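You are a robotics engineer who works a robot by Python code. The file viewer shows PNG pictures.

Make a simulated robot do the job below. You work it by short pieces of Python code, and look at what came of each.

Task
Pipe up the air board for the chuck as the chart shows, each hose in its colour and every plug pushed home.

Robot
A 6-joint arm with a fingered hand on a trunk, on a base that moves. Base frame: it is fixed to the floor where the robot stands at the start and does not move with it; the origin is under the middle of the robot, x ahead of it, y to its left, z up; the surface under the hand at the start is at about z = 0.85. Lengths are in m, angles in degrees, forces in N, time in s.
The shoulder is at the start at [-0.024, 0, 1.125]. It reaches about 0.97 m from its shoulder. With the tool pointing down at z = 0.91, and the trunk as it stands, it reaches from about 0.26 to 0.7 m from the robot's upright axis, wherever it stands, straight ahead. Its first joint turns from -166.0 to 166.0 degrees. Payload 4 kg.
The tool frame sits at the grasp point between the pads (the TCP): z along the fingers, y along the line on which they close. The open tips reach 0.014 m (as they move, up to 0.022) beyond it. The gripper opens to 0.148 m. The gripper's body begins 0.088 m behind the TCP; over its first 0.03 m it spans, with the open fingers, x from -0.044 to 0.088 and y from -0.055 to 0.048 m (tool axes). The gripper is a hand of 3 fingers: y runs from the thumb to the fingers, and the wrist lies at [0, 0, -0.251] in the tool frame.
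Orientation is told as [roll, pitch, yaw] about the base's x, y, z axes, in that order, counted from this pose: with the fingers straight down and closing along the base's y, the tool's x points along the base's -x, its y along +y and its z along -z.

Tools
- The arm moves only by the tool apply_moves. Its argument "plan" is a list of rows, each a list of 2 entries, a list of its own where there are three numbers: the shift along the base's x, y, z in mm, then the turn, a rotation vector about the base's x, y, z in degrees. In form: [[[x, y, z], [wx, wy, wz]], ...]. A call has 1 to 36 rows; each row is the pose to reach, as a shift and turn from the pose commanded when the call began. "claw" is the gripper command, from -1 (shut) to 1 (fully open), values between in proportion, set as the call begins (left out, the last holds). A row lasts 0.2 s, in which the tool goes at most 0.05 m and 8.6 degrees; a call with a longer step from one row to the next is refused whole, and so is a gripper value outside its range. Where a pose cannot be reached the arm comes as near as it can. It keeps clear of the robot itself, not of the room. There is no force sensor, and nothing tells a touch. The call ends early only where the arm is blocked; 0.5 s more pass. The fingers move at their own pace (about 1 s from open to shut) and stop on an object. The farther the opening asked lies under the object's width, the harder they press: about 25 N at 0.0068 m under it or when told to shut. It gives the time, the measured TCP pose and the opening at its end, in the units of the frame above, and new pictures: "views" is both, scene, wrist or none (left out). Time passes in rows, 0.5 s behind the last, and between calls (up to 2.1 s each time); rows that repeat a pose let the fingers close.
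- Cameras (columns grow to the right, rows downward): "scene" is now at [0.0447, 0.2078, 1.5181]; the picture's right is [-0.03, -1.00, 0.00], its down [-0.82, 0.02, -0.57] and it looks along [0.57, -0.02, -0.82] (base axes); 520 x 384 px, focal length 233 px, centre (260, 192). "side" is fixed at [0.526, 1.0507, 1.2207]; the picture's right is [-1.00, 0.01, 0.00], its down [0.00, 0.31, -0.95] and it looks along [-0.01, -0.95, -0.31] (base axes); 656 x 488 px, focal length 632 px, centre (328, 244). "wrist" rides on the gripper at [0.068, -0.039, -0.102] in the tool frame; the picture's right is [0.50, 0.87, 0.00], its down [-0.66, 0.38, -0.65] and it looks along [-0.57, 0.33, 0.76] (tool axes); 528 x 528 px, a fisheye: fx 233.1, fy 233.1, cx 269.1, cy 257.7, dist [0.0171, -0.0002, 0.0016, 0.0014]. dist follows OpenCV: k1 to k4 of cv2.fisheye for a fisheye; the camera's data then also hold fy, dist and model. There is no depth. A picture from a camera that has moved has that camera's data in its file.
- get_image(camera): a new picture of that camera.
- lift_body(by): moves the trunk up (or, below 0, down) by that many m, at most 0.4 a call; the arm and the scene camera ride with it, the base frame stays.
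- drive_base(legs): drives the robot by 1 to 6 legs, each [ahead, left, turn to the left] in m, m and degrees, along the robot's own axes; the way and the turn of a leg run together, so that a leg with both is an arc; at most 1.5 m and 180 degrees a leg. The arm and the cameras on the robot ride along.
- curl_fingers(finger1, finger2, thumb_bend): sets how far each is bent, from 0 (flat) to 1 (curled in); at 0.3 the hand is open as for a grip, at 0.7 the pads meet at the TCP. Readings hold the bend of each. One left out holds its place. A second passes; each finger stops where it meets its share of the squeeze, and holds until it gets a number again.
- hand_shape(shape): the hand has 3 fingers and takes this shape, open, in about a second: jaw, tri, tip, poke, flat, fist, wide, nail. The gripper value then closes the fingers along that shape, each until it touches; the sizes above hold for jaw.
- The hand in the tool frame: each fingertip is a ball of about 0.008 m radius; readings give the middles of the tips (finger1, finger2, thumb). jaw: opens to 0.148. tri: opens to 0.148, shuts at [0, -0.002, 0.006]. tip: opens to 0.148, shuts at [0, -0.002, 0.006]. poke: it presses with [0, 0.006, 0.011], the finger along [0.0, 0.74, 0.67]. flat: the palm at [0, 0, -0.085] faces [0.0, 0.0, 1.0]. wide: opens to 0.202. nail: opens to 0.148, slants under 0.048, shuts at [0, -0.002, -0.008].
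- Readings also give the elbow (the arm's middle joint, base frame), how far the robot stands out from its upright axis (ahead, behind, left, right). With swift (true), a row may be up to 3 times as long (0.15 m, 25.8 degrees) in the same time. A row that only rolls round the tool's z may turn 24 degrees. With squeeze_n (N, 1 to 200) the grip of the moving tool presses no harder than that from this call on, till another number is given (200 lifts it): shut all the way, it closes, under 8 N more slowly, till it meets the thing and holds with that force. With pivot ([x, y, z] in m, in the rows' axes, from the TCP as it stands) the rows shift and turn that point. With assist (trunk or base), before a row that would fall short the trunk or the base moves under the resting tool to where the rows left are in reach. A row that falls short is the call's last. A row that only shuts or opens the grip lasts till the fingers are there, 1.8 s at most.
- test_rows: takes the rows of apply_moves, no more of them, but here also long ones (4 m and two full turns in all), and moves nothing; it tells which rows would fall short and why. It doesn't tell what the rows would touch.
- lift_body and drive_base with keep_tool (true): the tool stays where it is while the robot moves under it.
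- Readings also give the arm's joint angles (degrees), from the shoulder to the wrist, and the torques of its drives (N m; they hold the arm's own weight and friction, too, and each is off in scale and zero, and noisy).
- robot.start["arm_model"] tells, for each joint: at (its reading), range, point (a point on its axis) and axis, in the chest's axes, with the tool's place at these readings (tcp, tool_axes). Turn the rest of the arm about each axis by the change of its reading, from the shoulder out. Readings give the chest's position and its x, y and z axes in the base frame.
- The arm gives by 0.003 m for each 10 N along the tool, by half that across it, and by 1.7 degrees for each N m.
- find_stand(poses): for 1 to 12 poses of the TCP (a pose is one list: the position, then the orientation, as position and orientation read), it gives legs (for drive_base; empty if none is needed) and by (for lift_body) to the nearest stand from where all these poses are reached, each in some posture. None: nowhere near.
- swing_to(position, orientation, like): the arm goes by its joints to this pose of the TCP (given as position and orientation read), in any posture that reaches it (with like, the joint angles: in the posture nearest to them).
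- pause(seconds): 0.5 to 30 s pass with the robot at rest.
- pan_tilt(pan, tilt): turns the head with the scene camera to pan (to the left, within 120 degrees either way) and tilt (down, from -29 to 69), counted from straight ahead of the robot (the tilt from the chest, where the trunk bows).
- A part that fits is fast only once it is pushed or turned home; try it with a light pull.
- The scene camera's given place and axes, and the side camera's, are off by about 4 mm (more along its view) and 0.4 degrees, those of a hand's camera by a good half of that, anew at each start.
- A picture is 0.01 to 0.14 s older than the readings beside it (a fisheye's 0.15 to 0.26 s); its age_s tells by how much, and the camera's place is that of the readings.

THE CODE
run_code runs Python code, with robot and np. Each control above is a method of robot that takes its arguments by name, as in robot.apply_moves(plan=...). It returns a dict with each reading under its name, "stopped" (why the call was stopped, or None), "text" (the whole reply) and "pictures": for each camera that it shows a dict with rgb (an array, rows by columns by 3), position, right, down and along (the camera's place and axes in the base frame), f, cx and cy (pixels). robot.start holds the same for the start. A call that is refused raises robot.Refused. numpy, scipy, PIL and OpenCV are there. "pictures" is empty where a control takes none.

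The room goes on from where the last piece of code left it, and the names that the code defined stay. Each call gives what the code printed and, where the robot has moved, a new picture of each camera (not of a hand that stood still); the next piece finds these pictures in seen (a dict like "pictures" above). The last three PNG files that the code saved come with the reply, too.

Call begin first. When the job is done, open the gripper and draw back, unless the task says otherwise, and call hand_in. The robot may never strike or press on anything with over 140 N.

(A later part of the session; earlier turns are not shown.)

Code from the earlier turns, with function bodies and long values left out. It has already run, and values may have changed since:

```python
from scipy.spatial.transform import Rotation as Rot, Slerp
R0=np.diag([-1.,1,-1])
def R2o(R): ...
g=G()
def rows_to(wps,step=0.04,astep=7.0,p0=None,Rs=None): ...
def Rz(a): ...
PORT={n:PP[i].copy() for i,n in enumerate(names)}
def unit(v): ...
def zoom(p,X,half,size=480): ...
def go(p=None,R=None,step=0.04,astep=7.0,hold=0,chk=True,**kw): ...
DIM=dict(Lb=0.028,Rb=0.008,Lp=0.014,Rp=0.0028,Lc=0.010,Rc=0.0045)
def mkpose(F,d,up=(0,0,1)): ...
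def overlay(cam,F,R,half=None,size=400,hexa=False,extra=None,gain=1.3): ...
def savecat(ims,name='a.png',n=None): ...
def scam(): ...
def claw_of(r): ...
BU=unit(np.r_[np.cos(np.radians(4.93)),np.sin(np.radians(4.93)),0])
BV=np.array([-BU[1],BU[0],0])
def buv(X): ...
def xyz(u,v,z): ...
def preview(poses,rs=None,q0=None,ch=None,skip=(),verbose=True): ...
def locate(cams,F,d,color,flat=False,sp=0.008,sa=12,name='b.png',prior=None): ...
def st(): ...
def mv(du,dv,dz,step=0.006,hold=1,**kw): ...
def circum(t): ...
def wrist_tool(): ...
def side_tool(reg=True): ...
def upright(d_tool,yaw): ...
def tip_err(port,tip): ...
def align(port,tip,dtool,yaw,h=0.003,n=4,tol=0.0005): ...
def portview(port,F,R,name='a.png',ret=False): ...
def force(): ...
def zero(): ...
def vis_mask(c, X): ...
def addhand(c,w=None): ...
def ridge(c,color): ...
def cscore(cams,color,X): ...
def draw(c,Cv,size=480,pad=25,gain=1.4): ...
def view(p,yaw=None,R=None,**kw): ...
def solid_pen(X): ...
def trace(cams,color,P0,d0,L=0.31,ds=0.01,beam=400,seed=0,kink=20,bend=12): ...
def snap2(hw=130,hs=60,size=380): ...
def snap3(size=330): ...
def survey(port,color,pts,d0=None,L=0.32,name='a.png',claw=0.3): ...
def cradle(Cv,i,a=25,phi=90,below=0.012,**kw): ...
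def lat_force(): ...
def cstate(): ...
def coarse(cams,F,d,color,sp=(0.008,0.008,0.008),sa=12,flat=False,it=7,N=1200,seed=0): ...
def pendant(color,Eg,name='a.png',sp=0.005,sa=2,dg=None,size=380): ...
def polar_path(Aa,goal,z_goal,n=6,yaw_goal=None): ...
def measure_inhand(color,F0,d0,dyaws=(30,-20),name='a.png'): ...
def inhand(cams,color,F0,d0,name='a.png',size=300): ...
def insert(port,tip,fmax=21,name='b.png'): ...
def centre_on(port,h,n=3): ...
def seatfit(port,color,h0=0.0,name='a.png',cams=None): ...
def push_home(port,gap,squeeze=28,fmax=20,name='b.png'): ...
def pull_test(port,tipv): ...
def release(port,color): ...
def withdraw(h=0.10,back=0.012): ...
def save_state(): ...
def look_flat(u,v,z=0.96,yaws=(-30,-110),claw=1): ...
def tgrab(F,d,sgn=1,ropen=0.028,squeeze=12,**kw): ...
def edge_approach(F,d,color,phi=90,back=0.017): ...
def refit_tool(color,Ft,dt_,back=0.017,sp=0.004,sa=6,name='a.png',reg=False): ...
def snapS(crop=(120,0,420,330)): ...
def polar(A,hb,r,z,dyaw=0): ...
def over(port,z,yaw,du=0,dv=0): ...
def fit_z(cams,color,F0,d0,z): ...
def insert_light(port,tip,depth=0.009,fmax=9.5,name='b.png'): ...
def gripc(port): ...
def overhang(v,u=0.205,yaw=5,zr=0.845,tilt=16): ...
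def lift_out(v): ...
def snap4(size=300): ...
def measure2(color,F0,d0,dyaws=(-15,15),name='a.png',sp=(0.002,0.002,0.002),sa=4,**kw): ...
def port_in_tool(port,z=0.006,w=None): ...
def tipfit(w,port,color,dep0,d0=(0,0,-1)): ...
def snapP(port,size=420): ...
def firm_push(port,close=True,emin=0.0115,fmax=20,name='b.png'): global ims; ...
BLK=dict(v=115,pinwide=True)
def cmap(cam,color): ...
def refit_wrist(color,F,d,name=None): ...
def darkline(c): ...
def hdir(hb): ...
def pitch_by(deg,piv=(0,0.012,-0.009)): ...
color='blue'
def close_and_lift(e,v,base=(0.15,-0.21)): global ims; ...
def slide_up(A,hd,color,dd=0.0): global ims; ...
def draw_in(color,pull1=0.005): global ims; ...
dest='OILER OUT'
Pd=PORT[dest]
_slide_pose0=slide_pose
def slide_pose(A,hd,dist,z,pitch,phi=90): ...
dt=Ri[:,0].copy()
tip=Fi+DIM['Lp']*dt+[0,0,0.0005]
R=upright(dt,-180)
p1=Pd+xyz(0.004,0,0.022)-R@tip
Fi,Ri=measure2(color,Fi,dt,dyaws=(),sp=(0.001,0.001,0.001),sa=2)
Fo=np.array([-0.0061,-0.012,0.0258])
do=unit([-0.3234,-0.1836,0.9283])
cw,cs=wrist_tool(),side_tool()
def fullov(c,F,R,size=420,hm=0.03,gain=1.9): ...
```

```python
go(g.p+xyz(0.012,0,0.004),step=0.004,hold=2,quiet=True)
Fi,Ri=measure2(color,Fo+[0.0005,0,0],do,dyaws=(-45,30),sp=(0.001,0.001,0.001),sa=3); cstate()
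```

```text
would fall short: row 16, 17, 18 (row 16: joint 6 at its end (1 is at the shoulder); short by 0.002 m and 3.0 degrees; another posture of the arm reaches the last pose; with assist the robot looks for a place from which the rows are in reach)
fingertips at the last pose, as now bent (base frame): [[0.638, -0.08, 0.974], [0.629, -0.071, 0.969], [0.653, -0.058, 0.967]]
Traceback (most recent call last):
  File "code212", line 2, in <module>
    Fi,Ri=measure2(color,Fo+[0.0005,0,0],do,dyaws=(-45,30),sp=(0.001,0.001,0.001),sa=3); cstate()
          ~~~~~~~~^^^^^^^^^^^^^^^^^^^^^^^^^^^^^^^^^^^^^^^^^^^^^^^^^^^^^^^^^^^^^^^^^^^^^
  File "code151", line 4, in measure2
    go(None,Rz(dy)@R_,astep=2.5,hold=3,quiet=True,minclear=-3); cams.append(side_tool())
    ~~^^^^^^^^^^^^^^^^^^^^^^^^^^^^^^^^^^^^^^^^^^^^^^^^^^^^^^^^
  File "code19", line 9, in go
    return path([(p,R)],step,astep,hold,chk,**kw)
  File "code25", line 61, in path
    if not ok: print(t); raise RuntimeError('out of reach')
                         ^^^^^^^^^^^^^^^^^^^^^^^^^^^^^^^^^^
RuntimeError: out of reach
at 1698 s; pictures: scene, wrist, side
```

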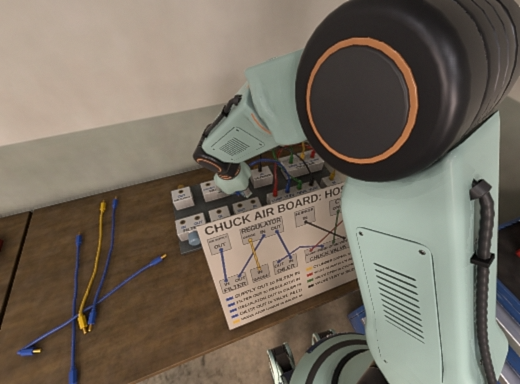

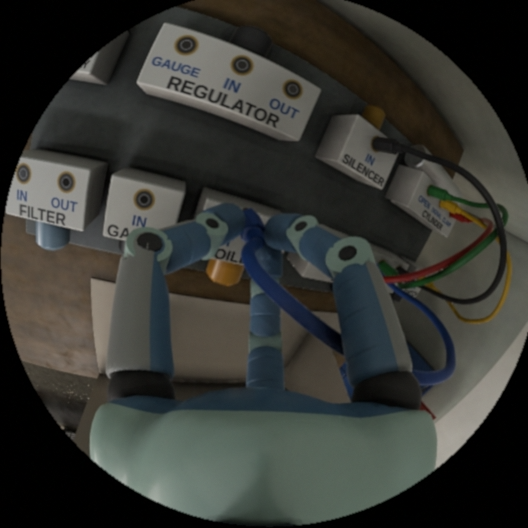

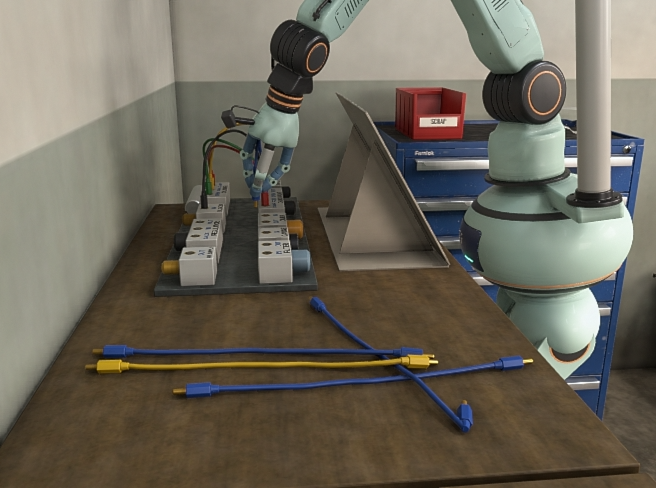

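```python
Fi,Ri=measure2(color,Fo+[0.0005,0,0],do,dyaws=(-28,40),sp=(0.001,0.001,0.001),sa=3); cstate()
```

```text
fit F [-0.0052 -0.0113  0.0258] d [-0.2706 -0.1088  0.9565] n [22, 29, 45, 52, 29, 19] med px 0.16 
in hand F [ -5.2 -11.3  25.8] tip [ -9.2 -12.8  39.7] tilt xy [-15.5  -6.2]
tips [[5.8, 3.5, 5.9], [-8.1, 3.6, 6.2], [-0.9, -22.1, 5.2]] centre [-1.2 -8.3] R 13.8 angles [ 59. 120. -89.]
at 1712 s; pictures: scene, wrist, side, a.png
```

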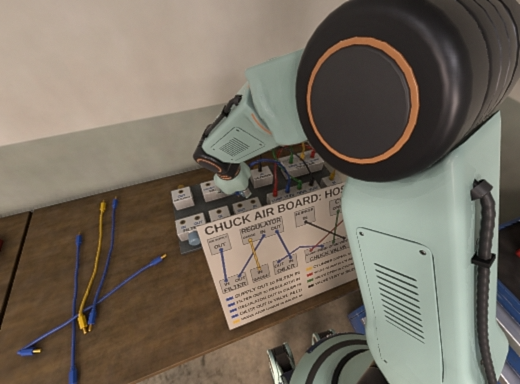

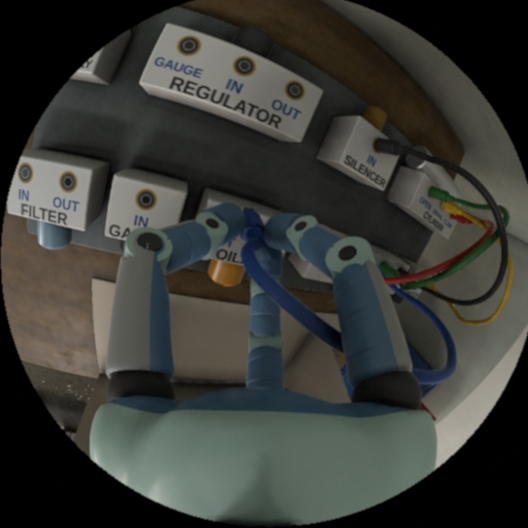

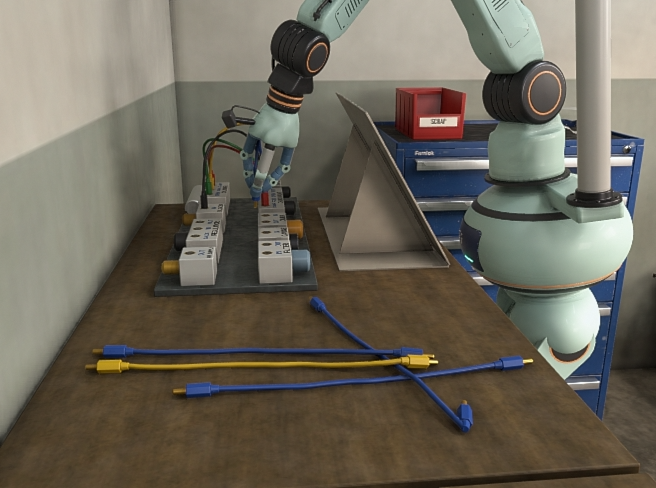

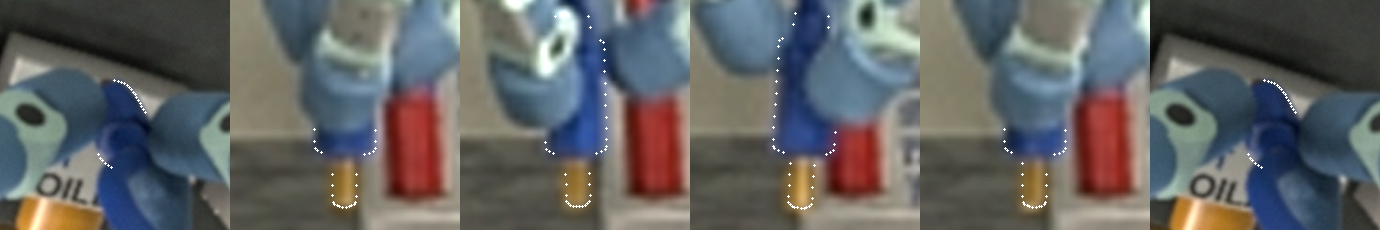

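```python
dt=Ri[:,0]; tip=Fi+(DIM['Lp']+0.0007)*dt
print(g.p, g.last['orientation']); cstate()
print(buv(tip_err(dest,tip))*1000)
R=upright(dt,-180); print(R.round(3), g.R.round(3))
portview(dest,Fi,Ri)
```

```text
[ 0.6368 -0.0705  0.9761] [11.1, 18.7, -178.0]
tips [[5.8, 3.5, 5.9], [-8.1, 3.6, 6.2], [-0.9, -22.1, 5.2]] centre [-1.2 -8.3] R 13.8 angles [ 59. 120. -89.]
[17.3581 -2.2865 26.6135]
[[ 0.963 -0.015  0.271]
 [ 0.015 -0.994 -0.109]
 [ 0.271  0.109 -0.957]] [[ 0.946 -0.031  0.323]
 [ 0.031 -0.983 -0.184]
 [ 0.323  0.184 -0.928]]
at 1712 s; pictures: a.png
```

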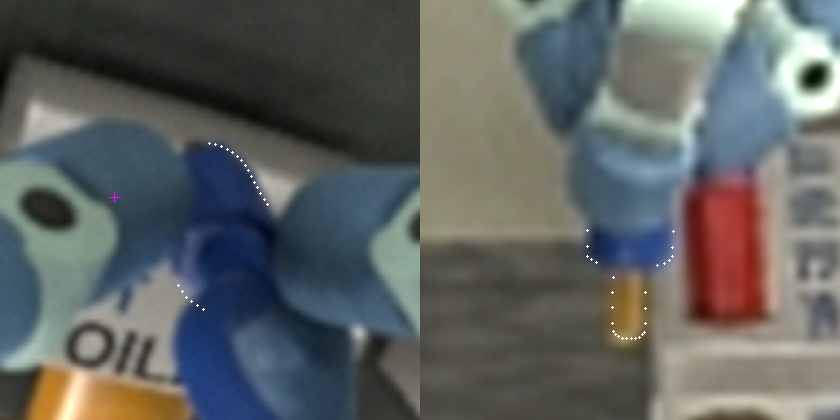

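```python
R=upright(dt,-180); p=PORT[dest]+[0,0,0.018]-R@tip
go(p,R,step=0.006,astep=3,hold=2,quiet=True,minclear=-3)
align(dest,tip,dt,-180,h=0.004)
cstate(); portview(dest,Fi,Ri)
```

```text
tip err uvz [0.4 0.3 1. ]
tip err uvz [ 0.1 -0.6  2.5]
tip err uvz [0.5 0.6 3.3]
tip err uvz [ 0.1 -0.5  3.3]
tips [[5.8, 3.5, 5.9], [-8.1, 3.6, 6.2], [-0.9, -22.1, 5.2]] centre [-1.2 -8.3] R 13.8 angles [ 59. 120. -89.]
at 1716 s; pictures: scene, wrist, side, a.png
```

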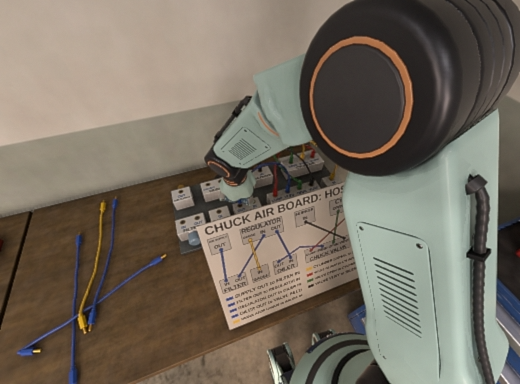

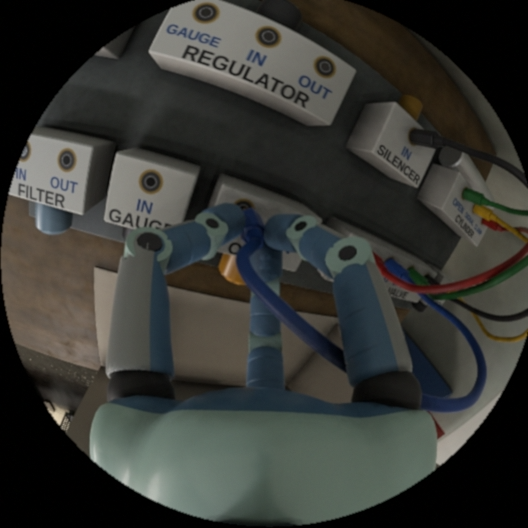

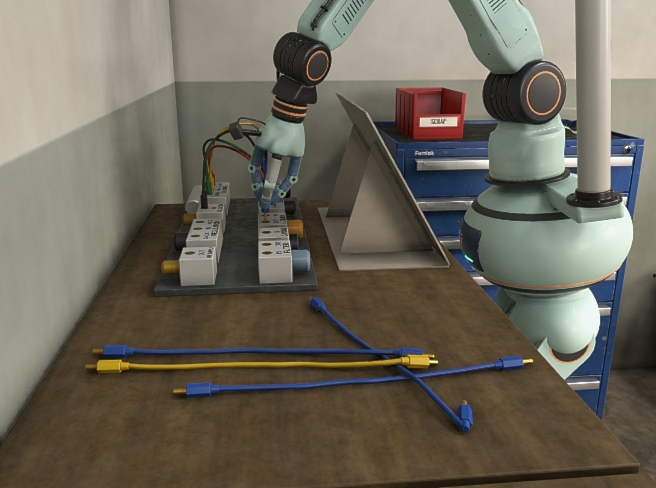

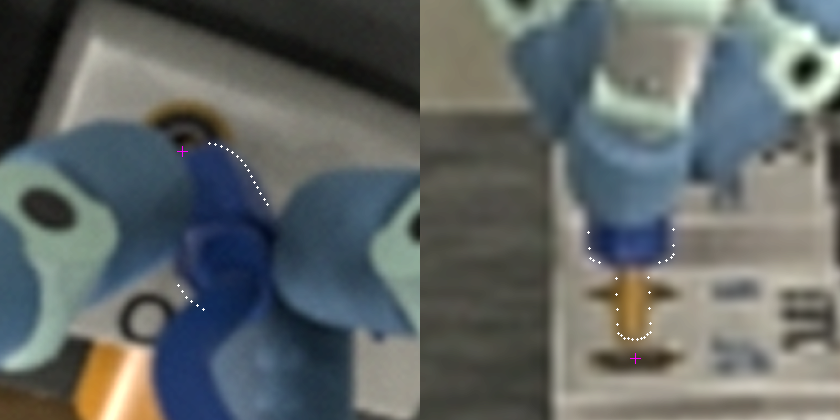

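```python
dep=insert_light(dest,tip,depth=.006,fmax=8)
portview(dest,Fi,Ri)
```

```text
0.4/-0N(-0.5,-0.3) 1.4/0N(-0.4,-0.2) 3.3/1N(0.4,-0.3) 3.8/1N(0.3,-0.4) 4.7/3N(-0.4,0.1) 5.9/3N(-0.7,0.7) 8.2/3N(0.1,1.0)
tips [[9.5, 4.8, 7.1], [-7.3, 3.4, 5.7], [0.4, -18.0, 5.4]] centre [ 1.9 -5.4] R 12.7 angles [ 53. 136. -97.]
at 1721 s; pictures: scene, wrist, side, b.png, a.png
```

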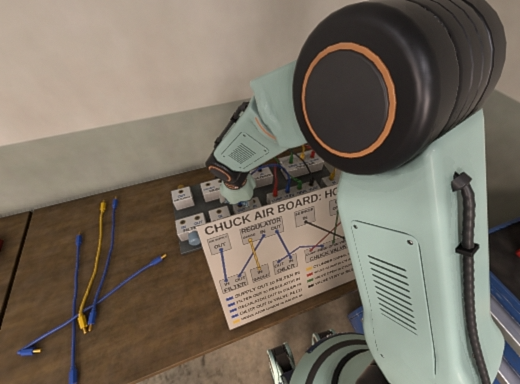

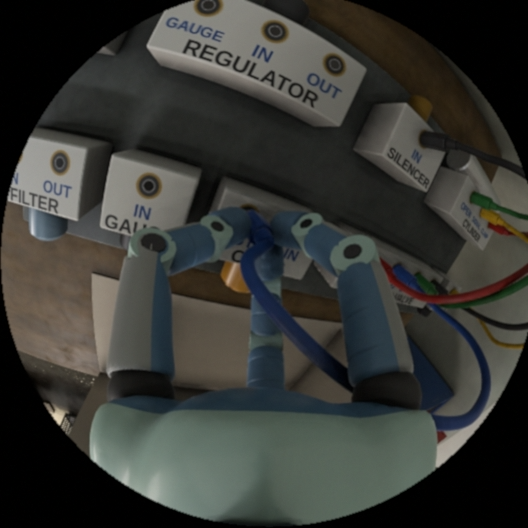

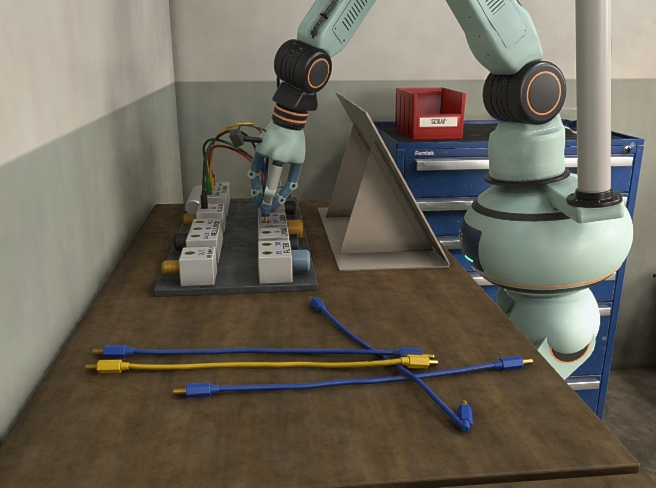

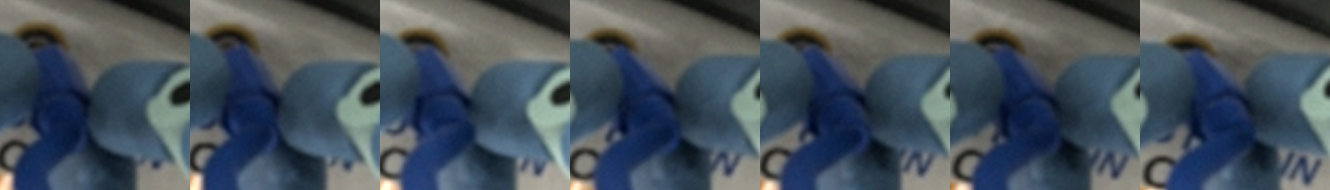

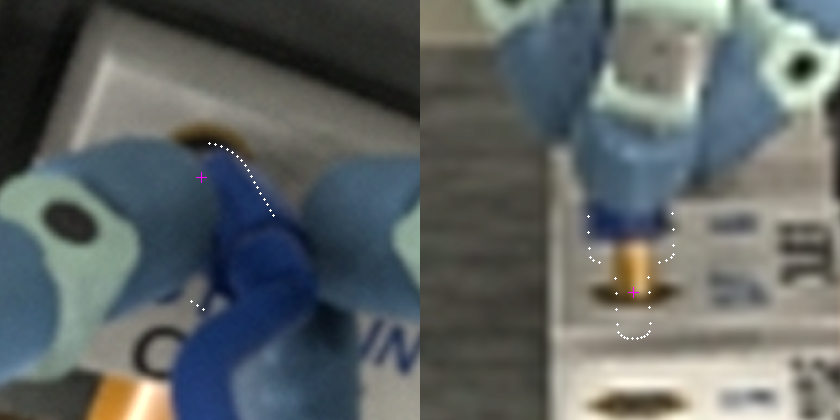

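```python
e=gripc(dest); print(buv(e)*1000, force())
w=g.w; s=scam()
savecat([np.clip(zoom(w,PORT[dest]+[0,0,0.02],60,600)*1.8,0,255).astype(np.uint8), zoom(s,PORT[dest]+[0,0,0.02],26,600)])
```

```text
[ 1.1344 -2.5923 28.5682] 2.604377805387559
at 1721 s; pictures: a.png
```

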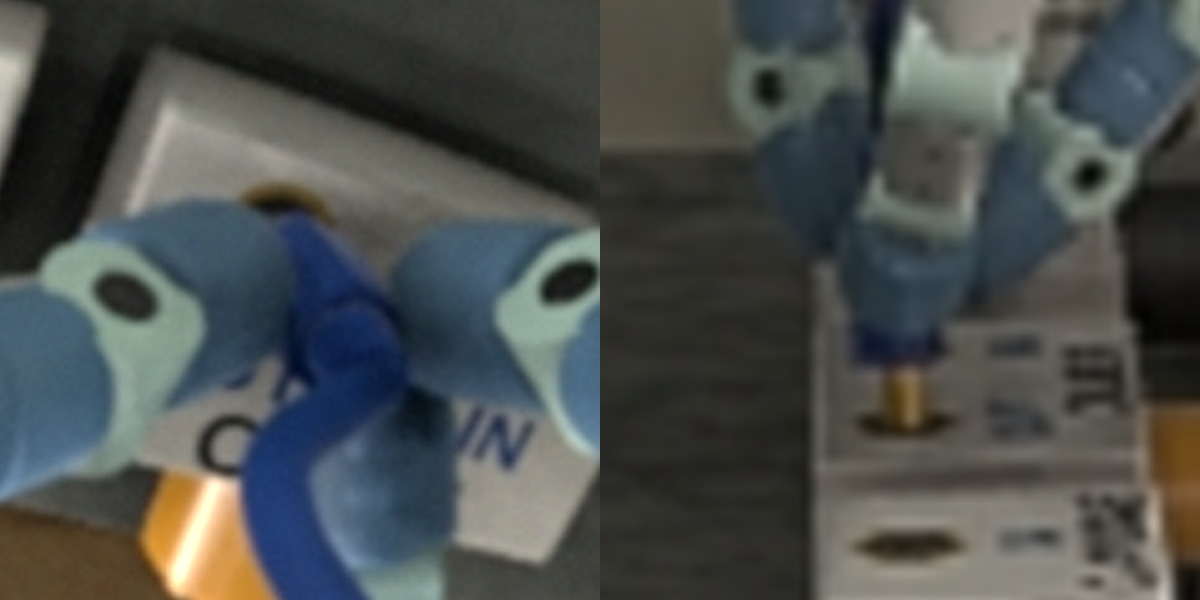

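```python
ims=[]
Rgoal=Rz(-180)@R0; Rs=g.R.copy(); rv=Rot.from_matrix(Rgoal@Rs.T).as_rotvec(); print(np.degrees(np.linalg.norm(rv)))
for k,fr in enumerate([0,0.2,0.4,0.6,0.8]):
    e=gripc(dest); c=np.r_[circum(np.array(g.last['fingertips'])),0.006]
    Rn=Rot.from_rotvec(rv*fr).as_matrix()@Rs
    pc=g.p+g.R@c-0.7*e*[1,1,0]
    go(pc-Rn@c,Rn,astep=2,hold=2,quiet=True,chk=False)
    e=gripc(dest); print(fr,(buv(e)*1000).round(1),'%.1f N'%force()); cstate(); snap3(260)
savecat(ims)
```

```text
16.95544731719939
0 [ 0.  -1.6 28.4] 3.7 N
tips [[9.5, 4.8, 7.1], [-7.3, 3.4, 5.7], [0.4, -18.0, 5.4]] centre [ 1.9 -5.4] R 12.7 angles [ 53. 136. -97.]
0.2 [ 0.9  0.1 27.6] 2.7 N
tips [[9.4, 5.1, 6.2], [-7.3, 3.4, 5.7], [0.4, -18.0, 5.4]] centre [ 2.  -5.3] R 12.8 angles [ 55. 137. -97.]
0.4 [ 0.2 -0.3 28. ] 0.3 N
tips [[9.4, 5.1, 6.2], [-7.3, 3.4, 5.7], [0.4, -18.0, 5.4]] centre [ 2.  -5.3] R 12.8 angles [ 55. 137. -97.]
0.6 [-0.1  0.2 27.2] 1.0 N
tips [[9.4, 5.1, 6.2], [-7.3, 3.4, 5.7], [0.4, -18.0, 5.4]] centre [ 2.  -5.3] R 12.8 angles [ 55. 137. -97.]
0.8 [ 0.5  0.2 27.4] 0.1 N
tips [[9.4, 5.1, 6.2], [-7.3, 3.4, 5.7], [0.4, -18.0, 5.4]] centre [ 2.  -5.3] R 12.8 angles [ 55. 137. -97.]
at 1726 s; pictures: scene, wrist, side, a.png
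```

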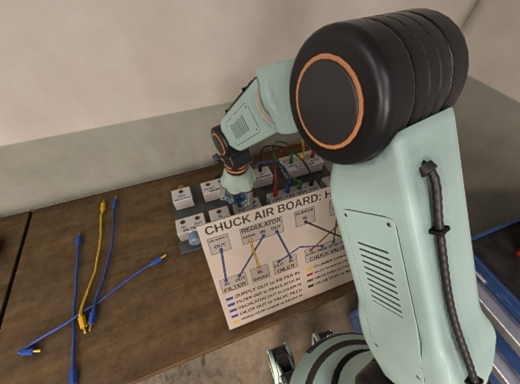

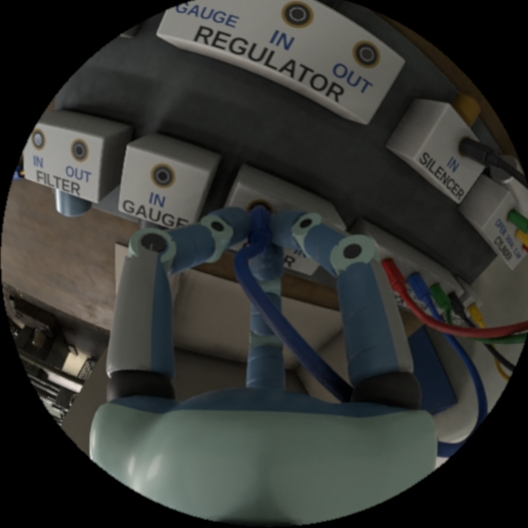

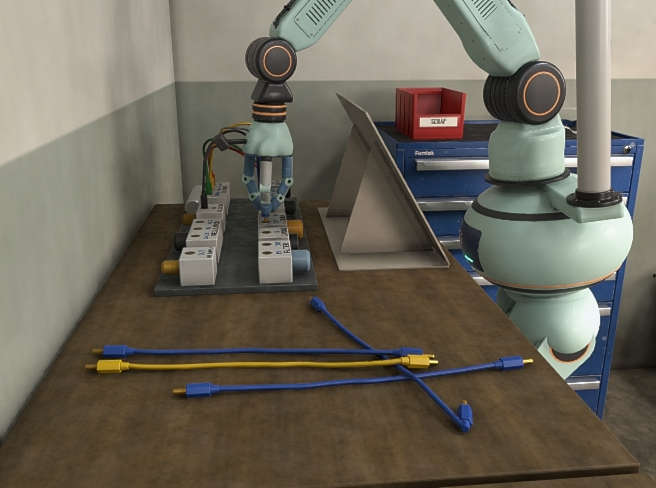

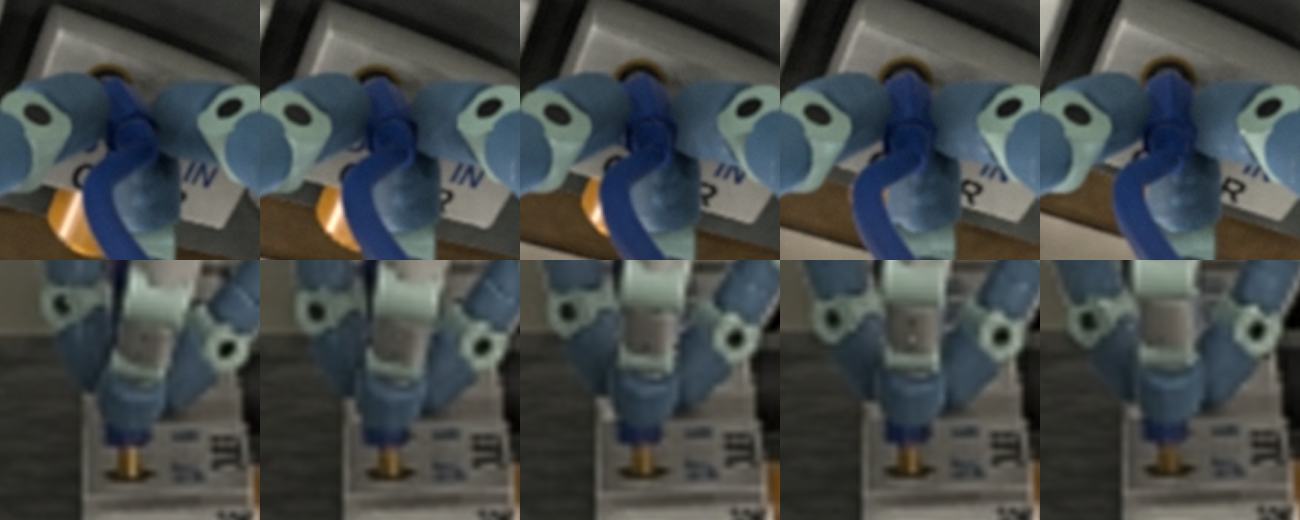

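```python
ims=[]
e=gripc(dest); c=np.r_[circum(np.array(g.last['fingertips'])),0.006]
pc=g.p+g.R@c-0.7*e*[1,1,0]; go(pc-Rgoal@c,Rgoal,astep=2,hold=2,quiet=True,chk=False)
for sq in (12,18,25):
    go(hold=4,claw=-1,squeeze_n=sq,quiet=True,chk=False); cstate()
    e=gripc(dest); print(sq,(buv(e)*1000).round(1),'%.1f N'%force())
    if np.hypot(*e[:2])>0.0007: go(g.p-0.8*e*[1,1,0],hold=2,quiet=True,chk=False)
    snap3(300)
    if np.hypot(*e[:2])>0.004: break
savecat(ims)
```

```text
tips [[6.5, 4.8, 6.0], [-4.6, 1.7, 5.0], [0.1, -17.1, 5.2]] centre [ 3.6 -6.2] R 11.4 angles [  75.  136. -108.]
12 [ 1.8 -0.1 26.8] -3.7 N
tips [[6.5, 4.8, 6.0], [-5.2, 2.1, 4.9], [0.1, -17.1, 5.2]] centre [ 2.8 -6. ] R 11.4 angles [  71.  135. -104.]
18 [-0.7  0.4 26.9] -2.6 N
tips [[5.9, 4.2, 5.4], [-4.0, 2.0, 4.9], [0.4, -16.9, 5.4]] centre [ 3.  -6.3] R 10.9 angles [  75.  130. -104.]
25 [ 0.1  0.2 26.7] -3.7 N
at 1731 s; pictures: scene, wrist, side, a.png
```

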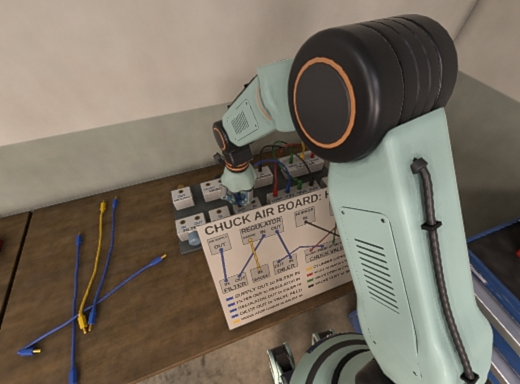

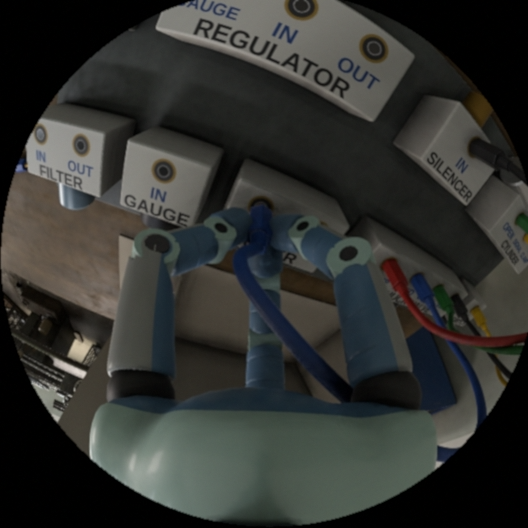

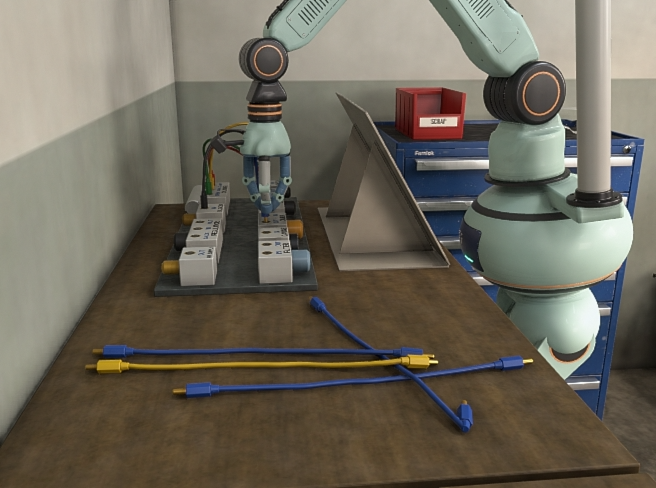

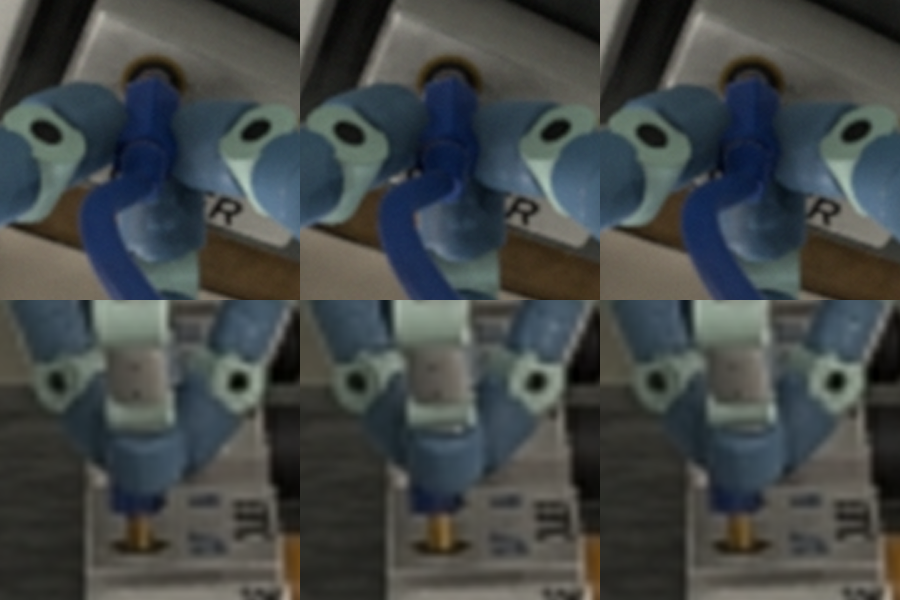

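```python
tipv=firm_push(dest,close=False)
ims=[]; snap3(420); savecat(ims,'a.png')
```

```text
[ 0.1  0.2 26.7] -0 N
26.6/3N(1.3,0.5) 24.7/5N(0.7,0.5) 22.5/6N(0.5,0.4) 21.4/7N(0.2,0.1) 20.4/10N(-0.1,0.3) 19.3/12N(-0.1,0.1) 19.0/14N(-0.7,-0.2) 15.9/11N(-0.6,-0.0) 14.7/16N(-0.6,0.0) 14.6/19N(-0.7,0.1) 13.9/22N(-0.9,0.1)
tips [[5.9, 4.2, 5.4], [-3.8, 1.4, 5.1], [-0.1, -15.8, 4.1]] centre [ 3.6 -6. ] R 10.5 angles [  77.  135. -111.]
at 1738 s; pictures: scene, wrist, side, b.png, a.png
```

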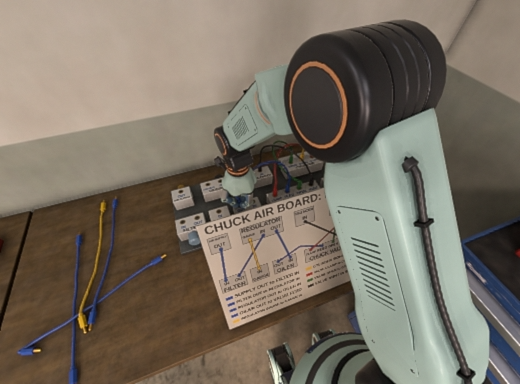

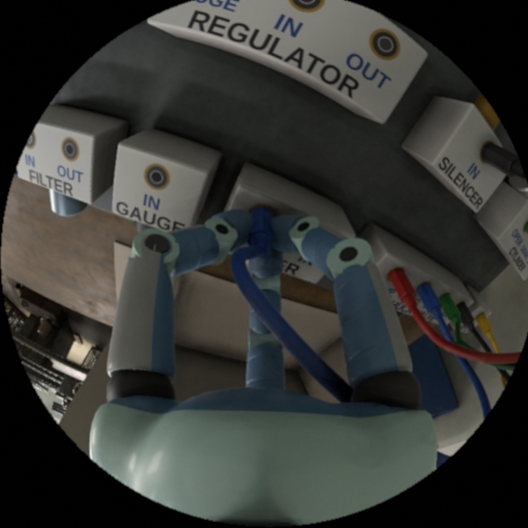

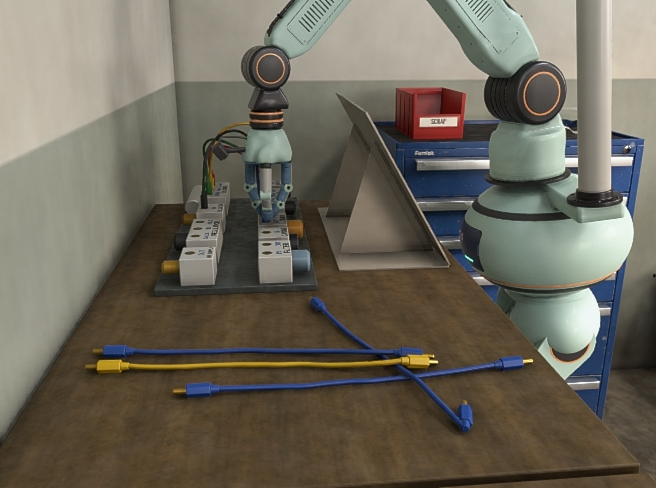

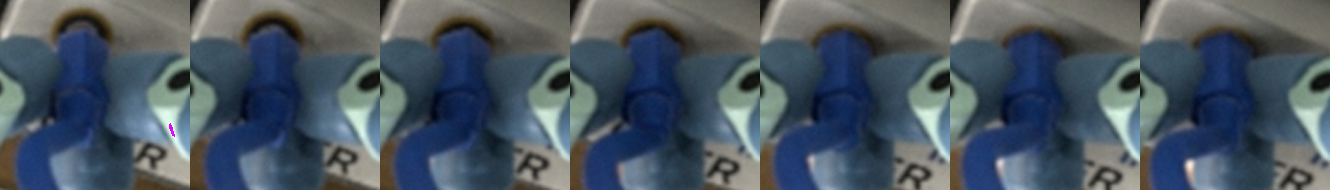

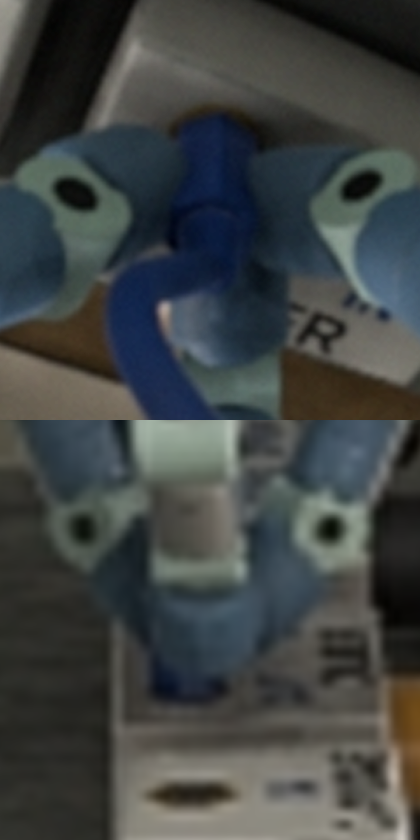

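```python
pull_test(dest,tipv)
gap=release(dest,color)
cstate()
```

```text
pull and re-press 15.2/14N 14.7/5N 14.5/1N 14.0/-1N 13.6/-7N 13.5/-2N 14.0/5N 14.4/8N 14.6/15N
OILER OUT gap -7.1 mm tilt [-1.2  0.3]
tips [[17.5, 10.4, 6.3], [-18.6, 11.1, 6.2], [-0.4, -21.3, 6.6]] centre [-0.8 -0.2] R 21.1 angles [ 30. 148. -89.]
at 1745 s; pictures: scene, wrist, side, a.png
```

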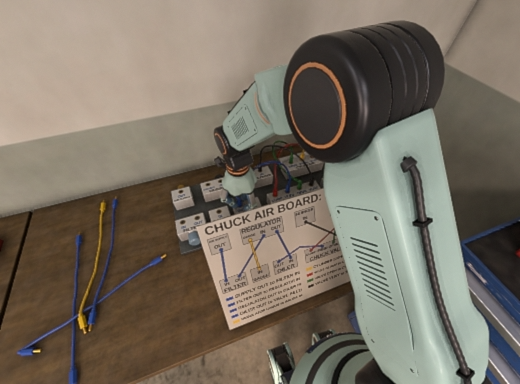

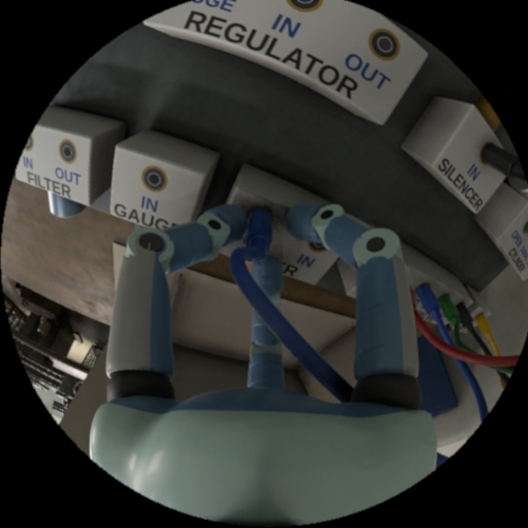

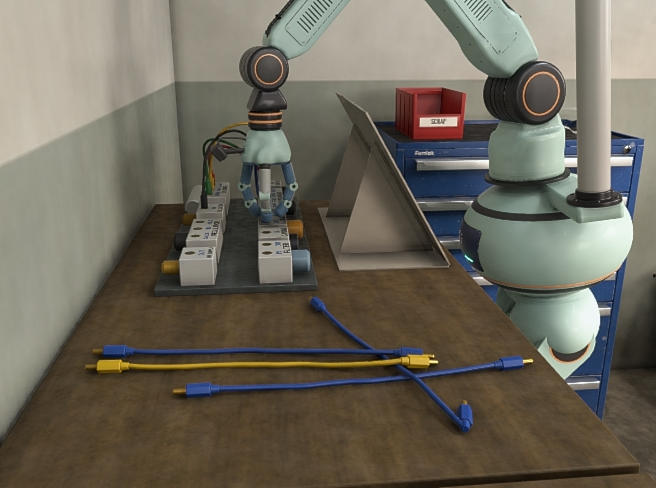

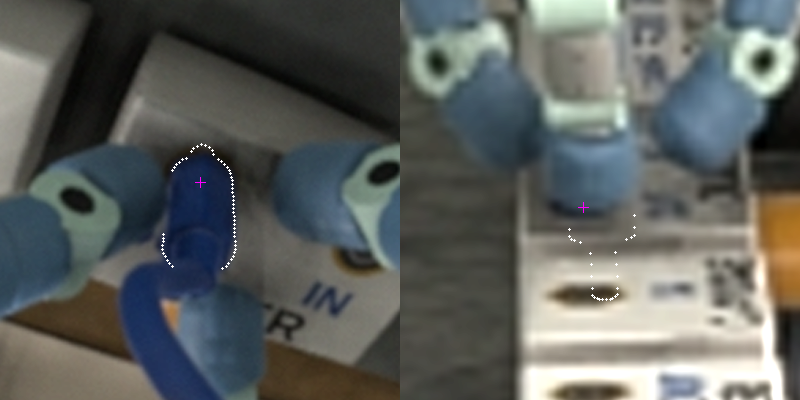

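```python
ims=[]
go(g.p+xyz(0.002,0.003,0.004),hold=3,claw=claw_of(0.030),quiet=True,chk=False); snap2(130,70,330)
for dz in (25,35,50):
    mv(0,6,dz,step=0.012,chk=False); snap2(150,90,330)
savecat(ims)
```

```text
at 1750 s; pictures: scene, wrist, side, a.png
```

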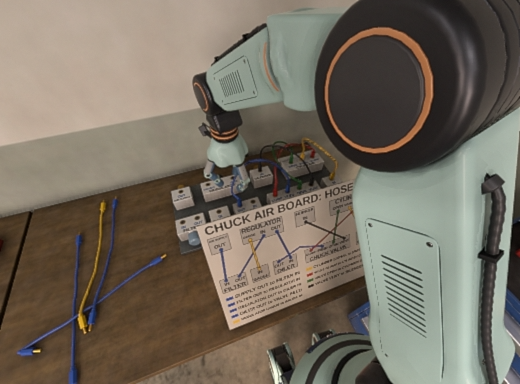

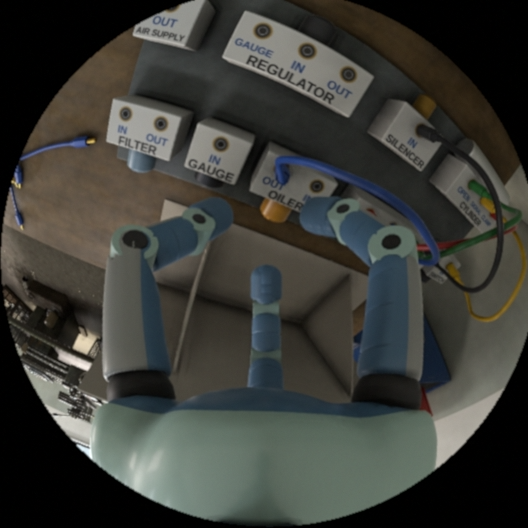

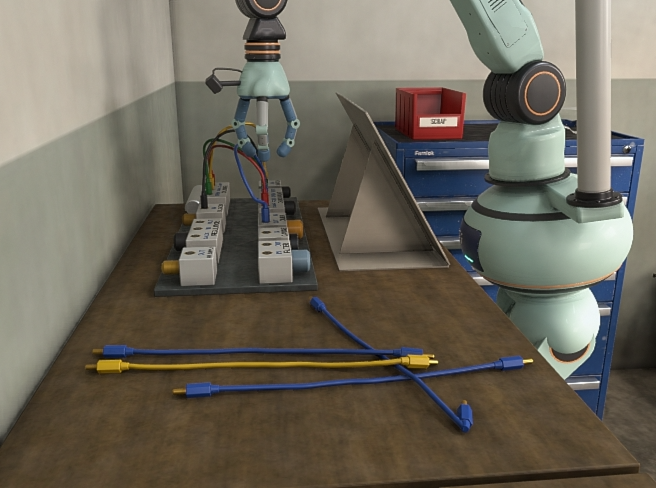

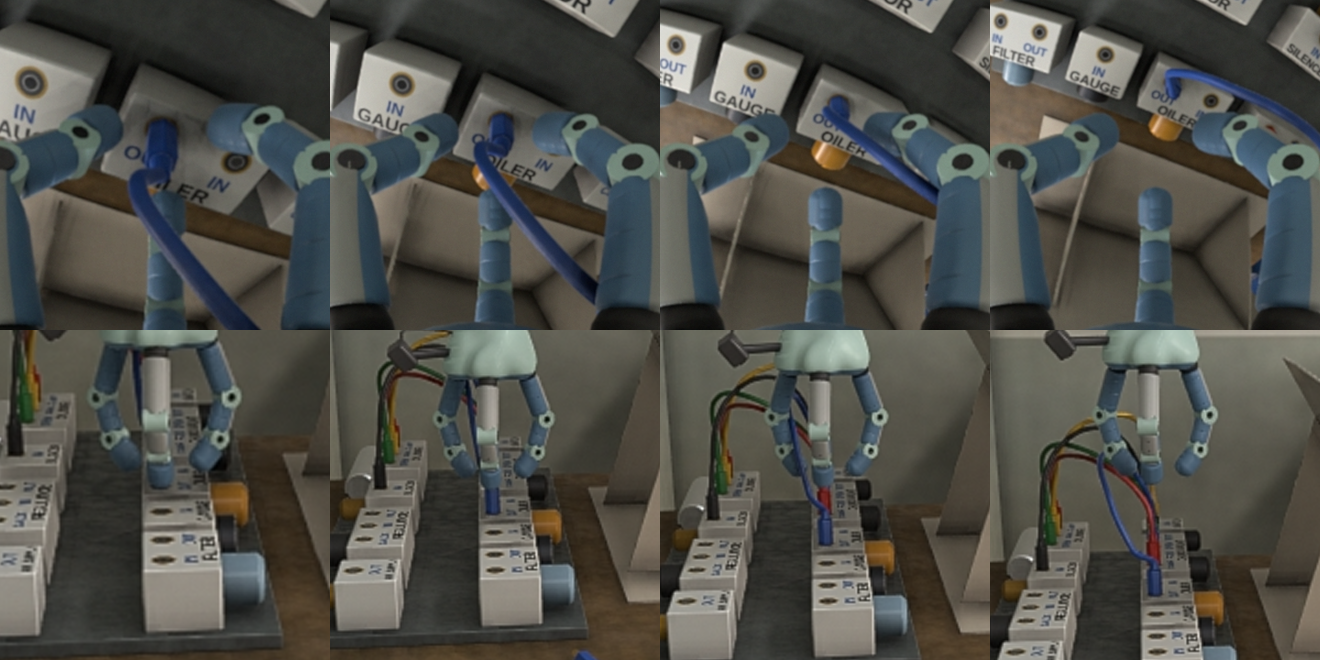

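```python
mv(0,40,50,step=0.02)
gap=seatfit(dest,color,0.0)
save_state()
```

```text
OILER OUT gap -0.1 mm tilt [-0.8 -0.4]
at 1752 s; pictures: scene, wrist, side, a.png
```

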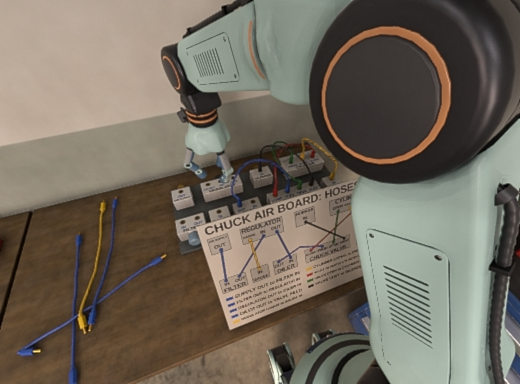

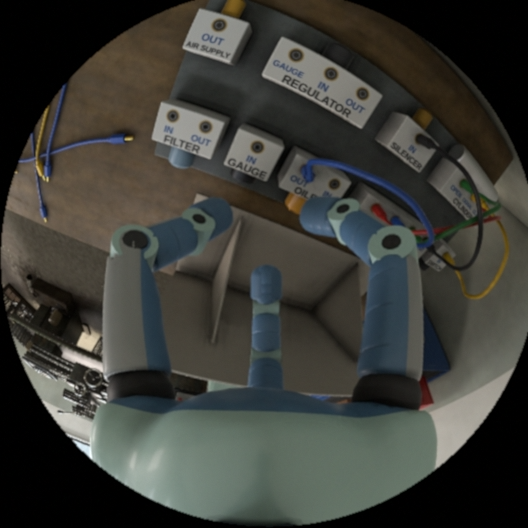

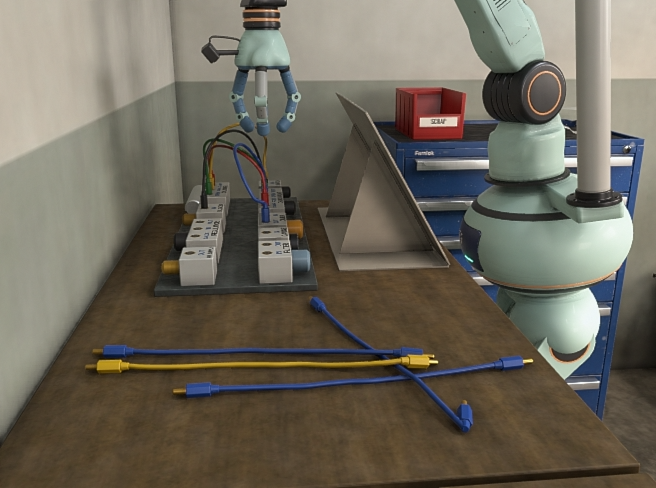

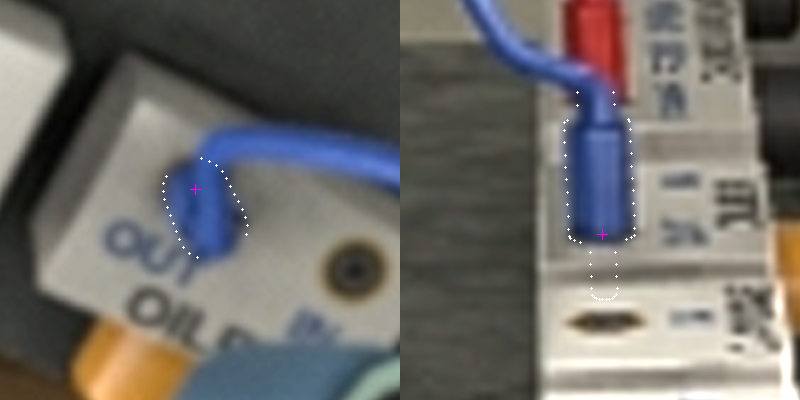

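```python
go(xyz(0.62,0.10,1.12),Rz(-170)@R0,quiet=True)
go(xyz(0.56,0.22,1.08),Rz(-100)@R0,quiet=True)
print(g.last['joint angles'])
cams=look_flat(0.48,0.30,claw=.5)
savecat([np.clip(zoom(c,xyz(0.47,0.34,0.855),130,640)*1.4,0,255).astype(np.uint8) for c in cams])
```

```text
[-51.5, 38.7, 0.0, 58.9, -6.1, 77.5, 62.2]
at 1761 s; pictures: scene, wrist, side, a.png
```

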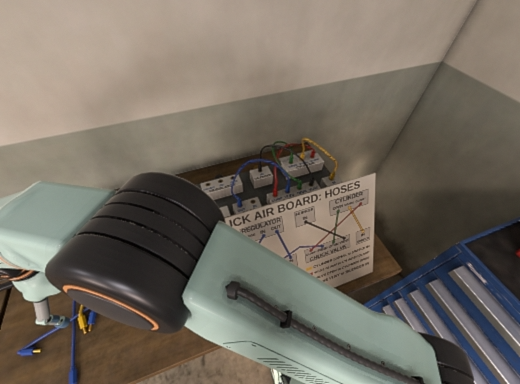

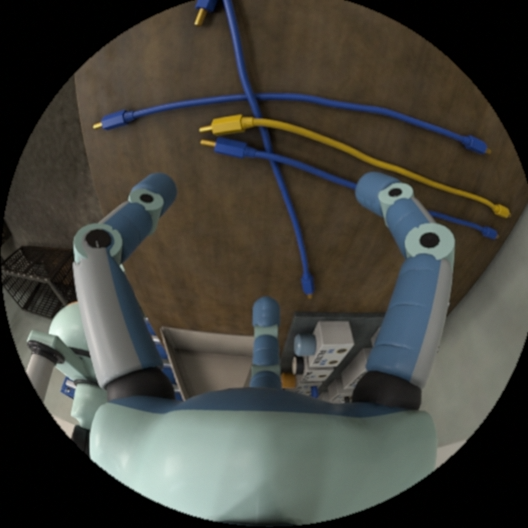

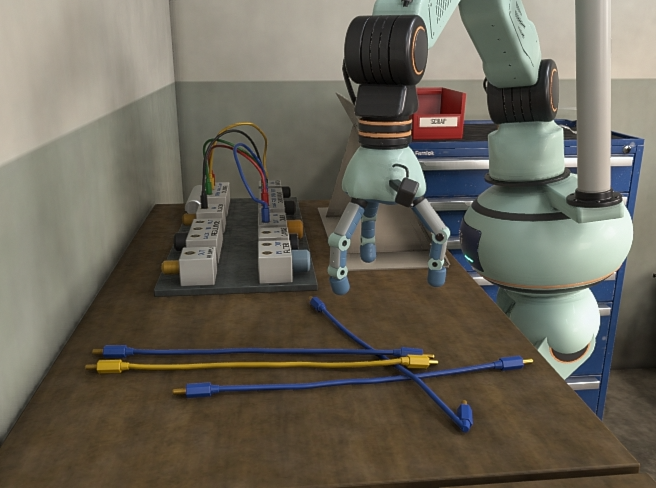

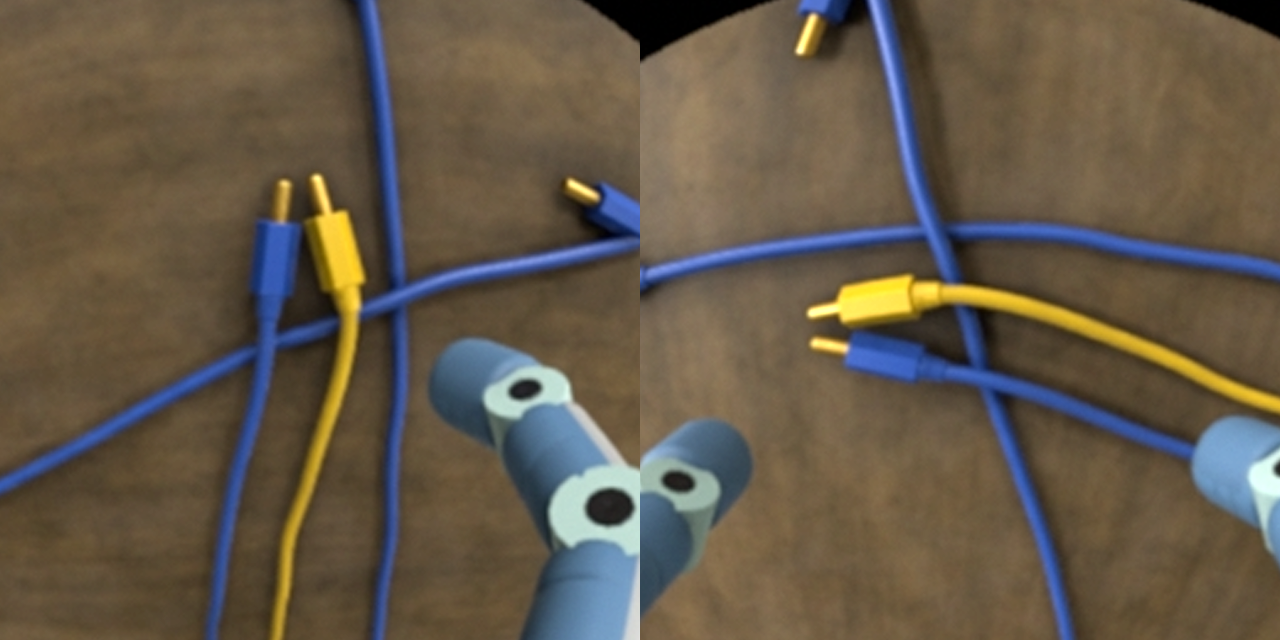

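```python
color='blue'
Fp,Rp=locate(cams,xyz(.432,.328,.858),unit(-BU+0.2*BV),'blue',flat=True,sp=0.005,name='a.png')
BLK['pinwide']=False
Fy,Ry_=locate(cams,xyz(.428,.345,.858),unit(-BU-0.1*BV),'yellow',flat=True,sp=0.005)
BLK['pinwide']=True
print(buv(Rp[:,0]),buv(Ry_[:,0]))
for s in (0.013,0.026,0.031,0.036): print(s,buv(Fp-s*Rp[:,0]).round(4),buv(Fy-s*Ry_[:,0]).round(4))
Cv=trace(cams,'blue',Fp-0.034*Rp[:,0],-Rp[:,0],L=0.15); print((buv(Cv)*1000).round(0).tolist())
```

```text
fit F [0.4024 0.3631 0.8541] d [-0.9928  0.1112 -0.0441] n [124, 120] med px 0.36 
  coarse score 1.71 uv [0.4321 0.3272 0.8541]
fit F [0.399  0.3773 0.8593] d [-0.9399 -0.3414 -0.0001] n [101, 77] med px 0.43 
  coarse score 1.40 uv [0.43   0.3416 0.8593]
[-0.9796  0.1961 -0.0441] [-0.9658 -0.2594 -0.0001]
0.013 [0.4448 0.3246 0.8547] [0.4425 0.3449 0.8593]
0.026 [0.4576 0.3221 0.8553] [0.4551 0.3483 0.8593]
0.031 [0.4625 0.3211 0.8555] [0.4599 0.3496 0.8593]
0.036 [0.4674 0.3201 0.8557] [0.4647 0.3509 0.8593]
[[465.0, 321.0, 856.0], [474.0, 317.0, 854.0], [482.0, 311.0, 853.0], [488.0, 303.0, 851.0], [492.0, 294.0, 850.0], [496.0, 285.0, 850.0], [501.0, 276.0, 851.0], [504.0, 267.0, 852.0], [508.0, 258.0, 852.0], [513.0, 249.0, 853.0], [517.0, 240.0, 853.0], [520.0, 230.0, 854.0], [524.0, 221.0, 855.0], [527.0, 212.0, 856.0], [530.0, 202.0, 856.0], [533.0, 193.0, 857.0]]
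at 1761 s; pictures: a.png, b.png
```

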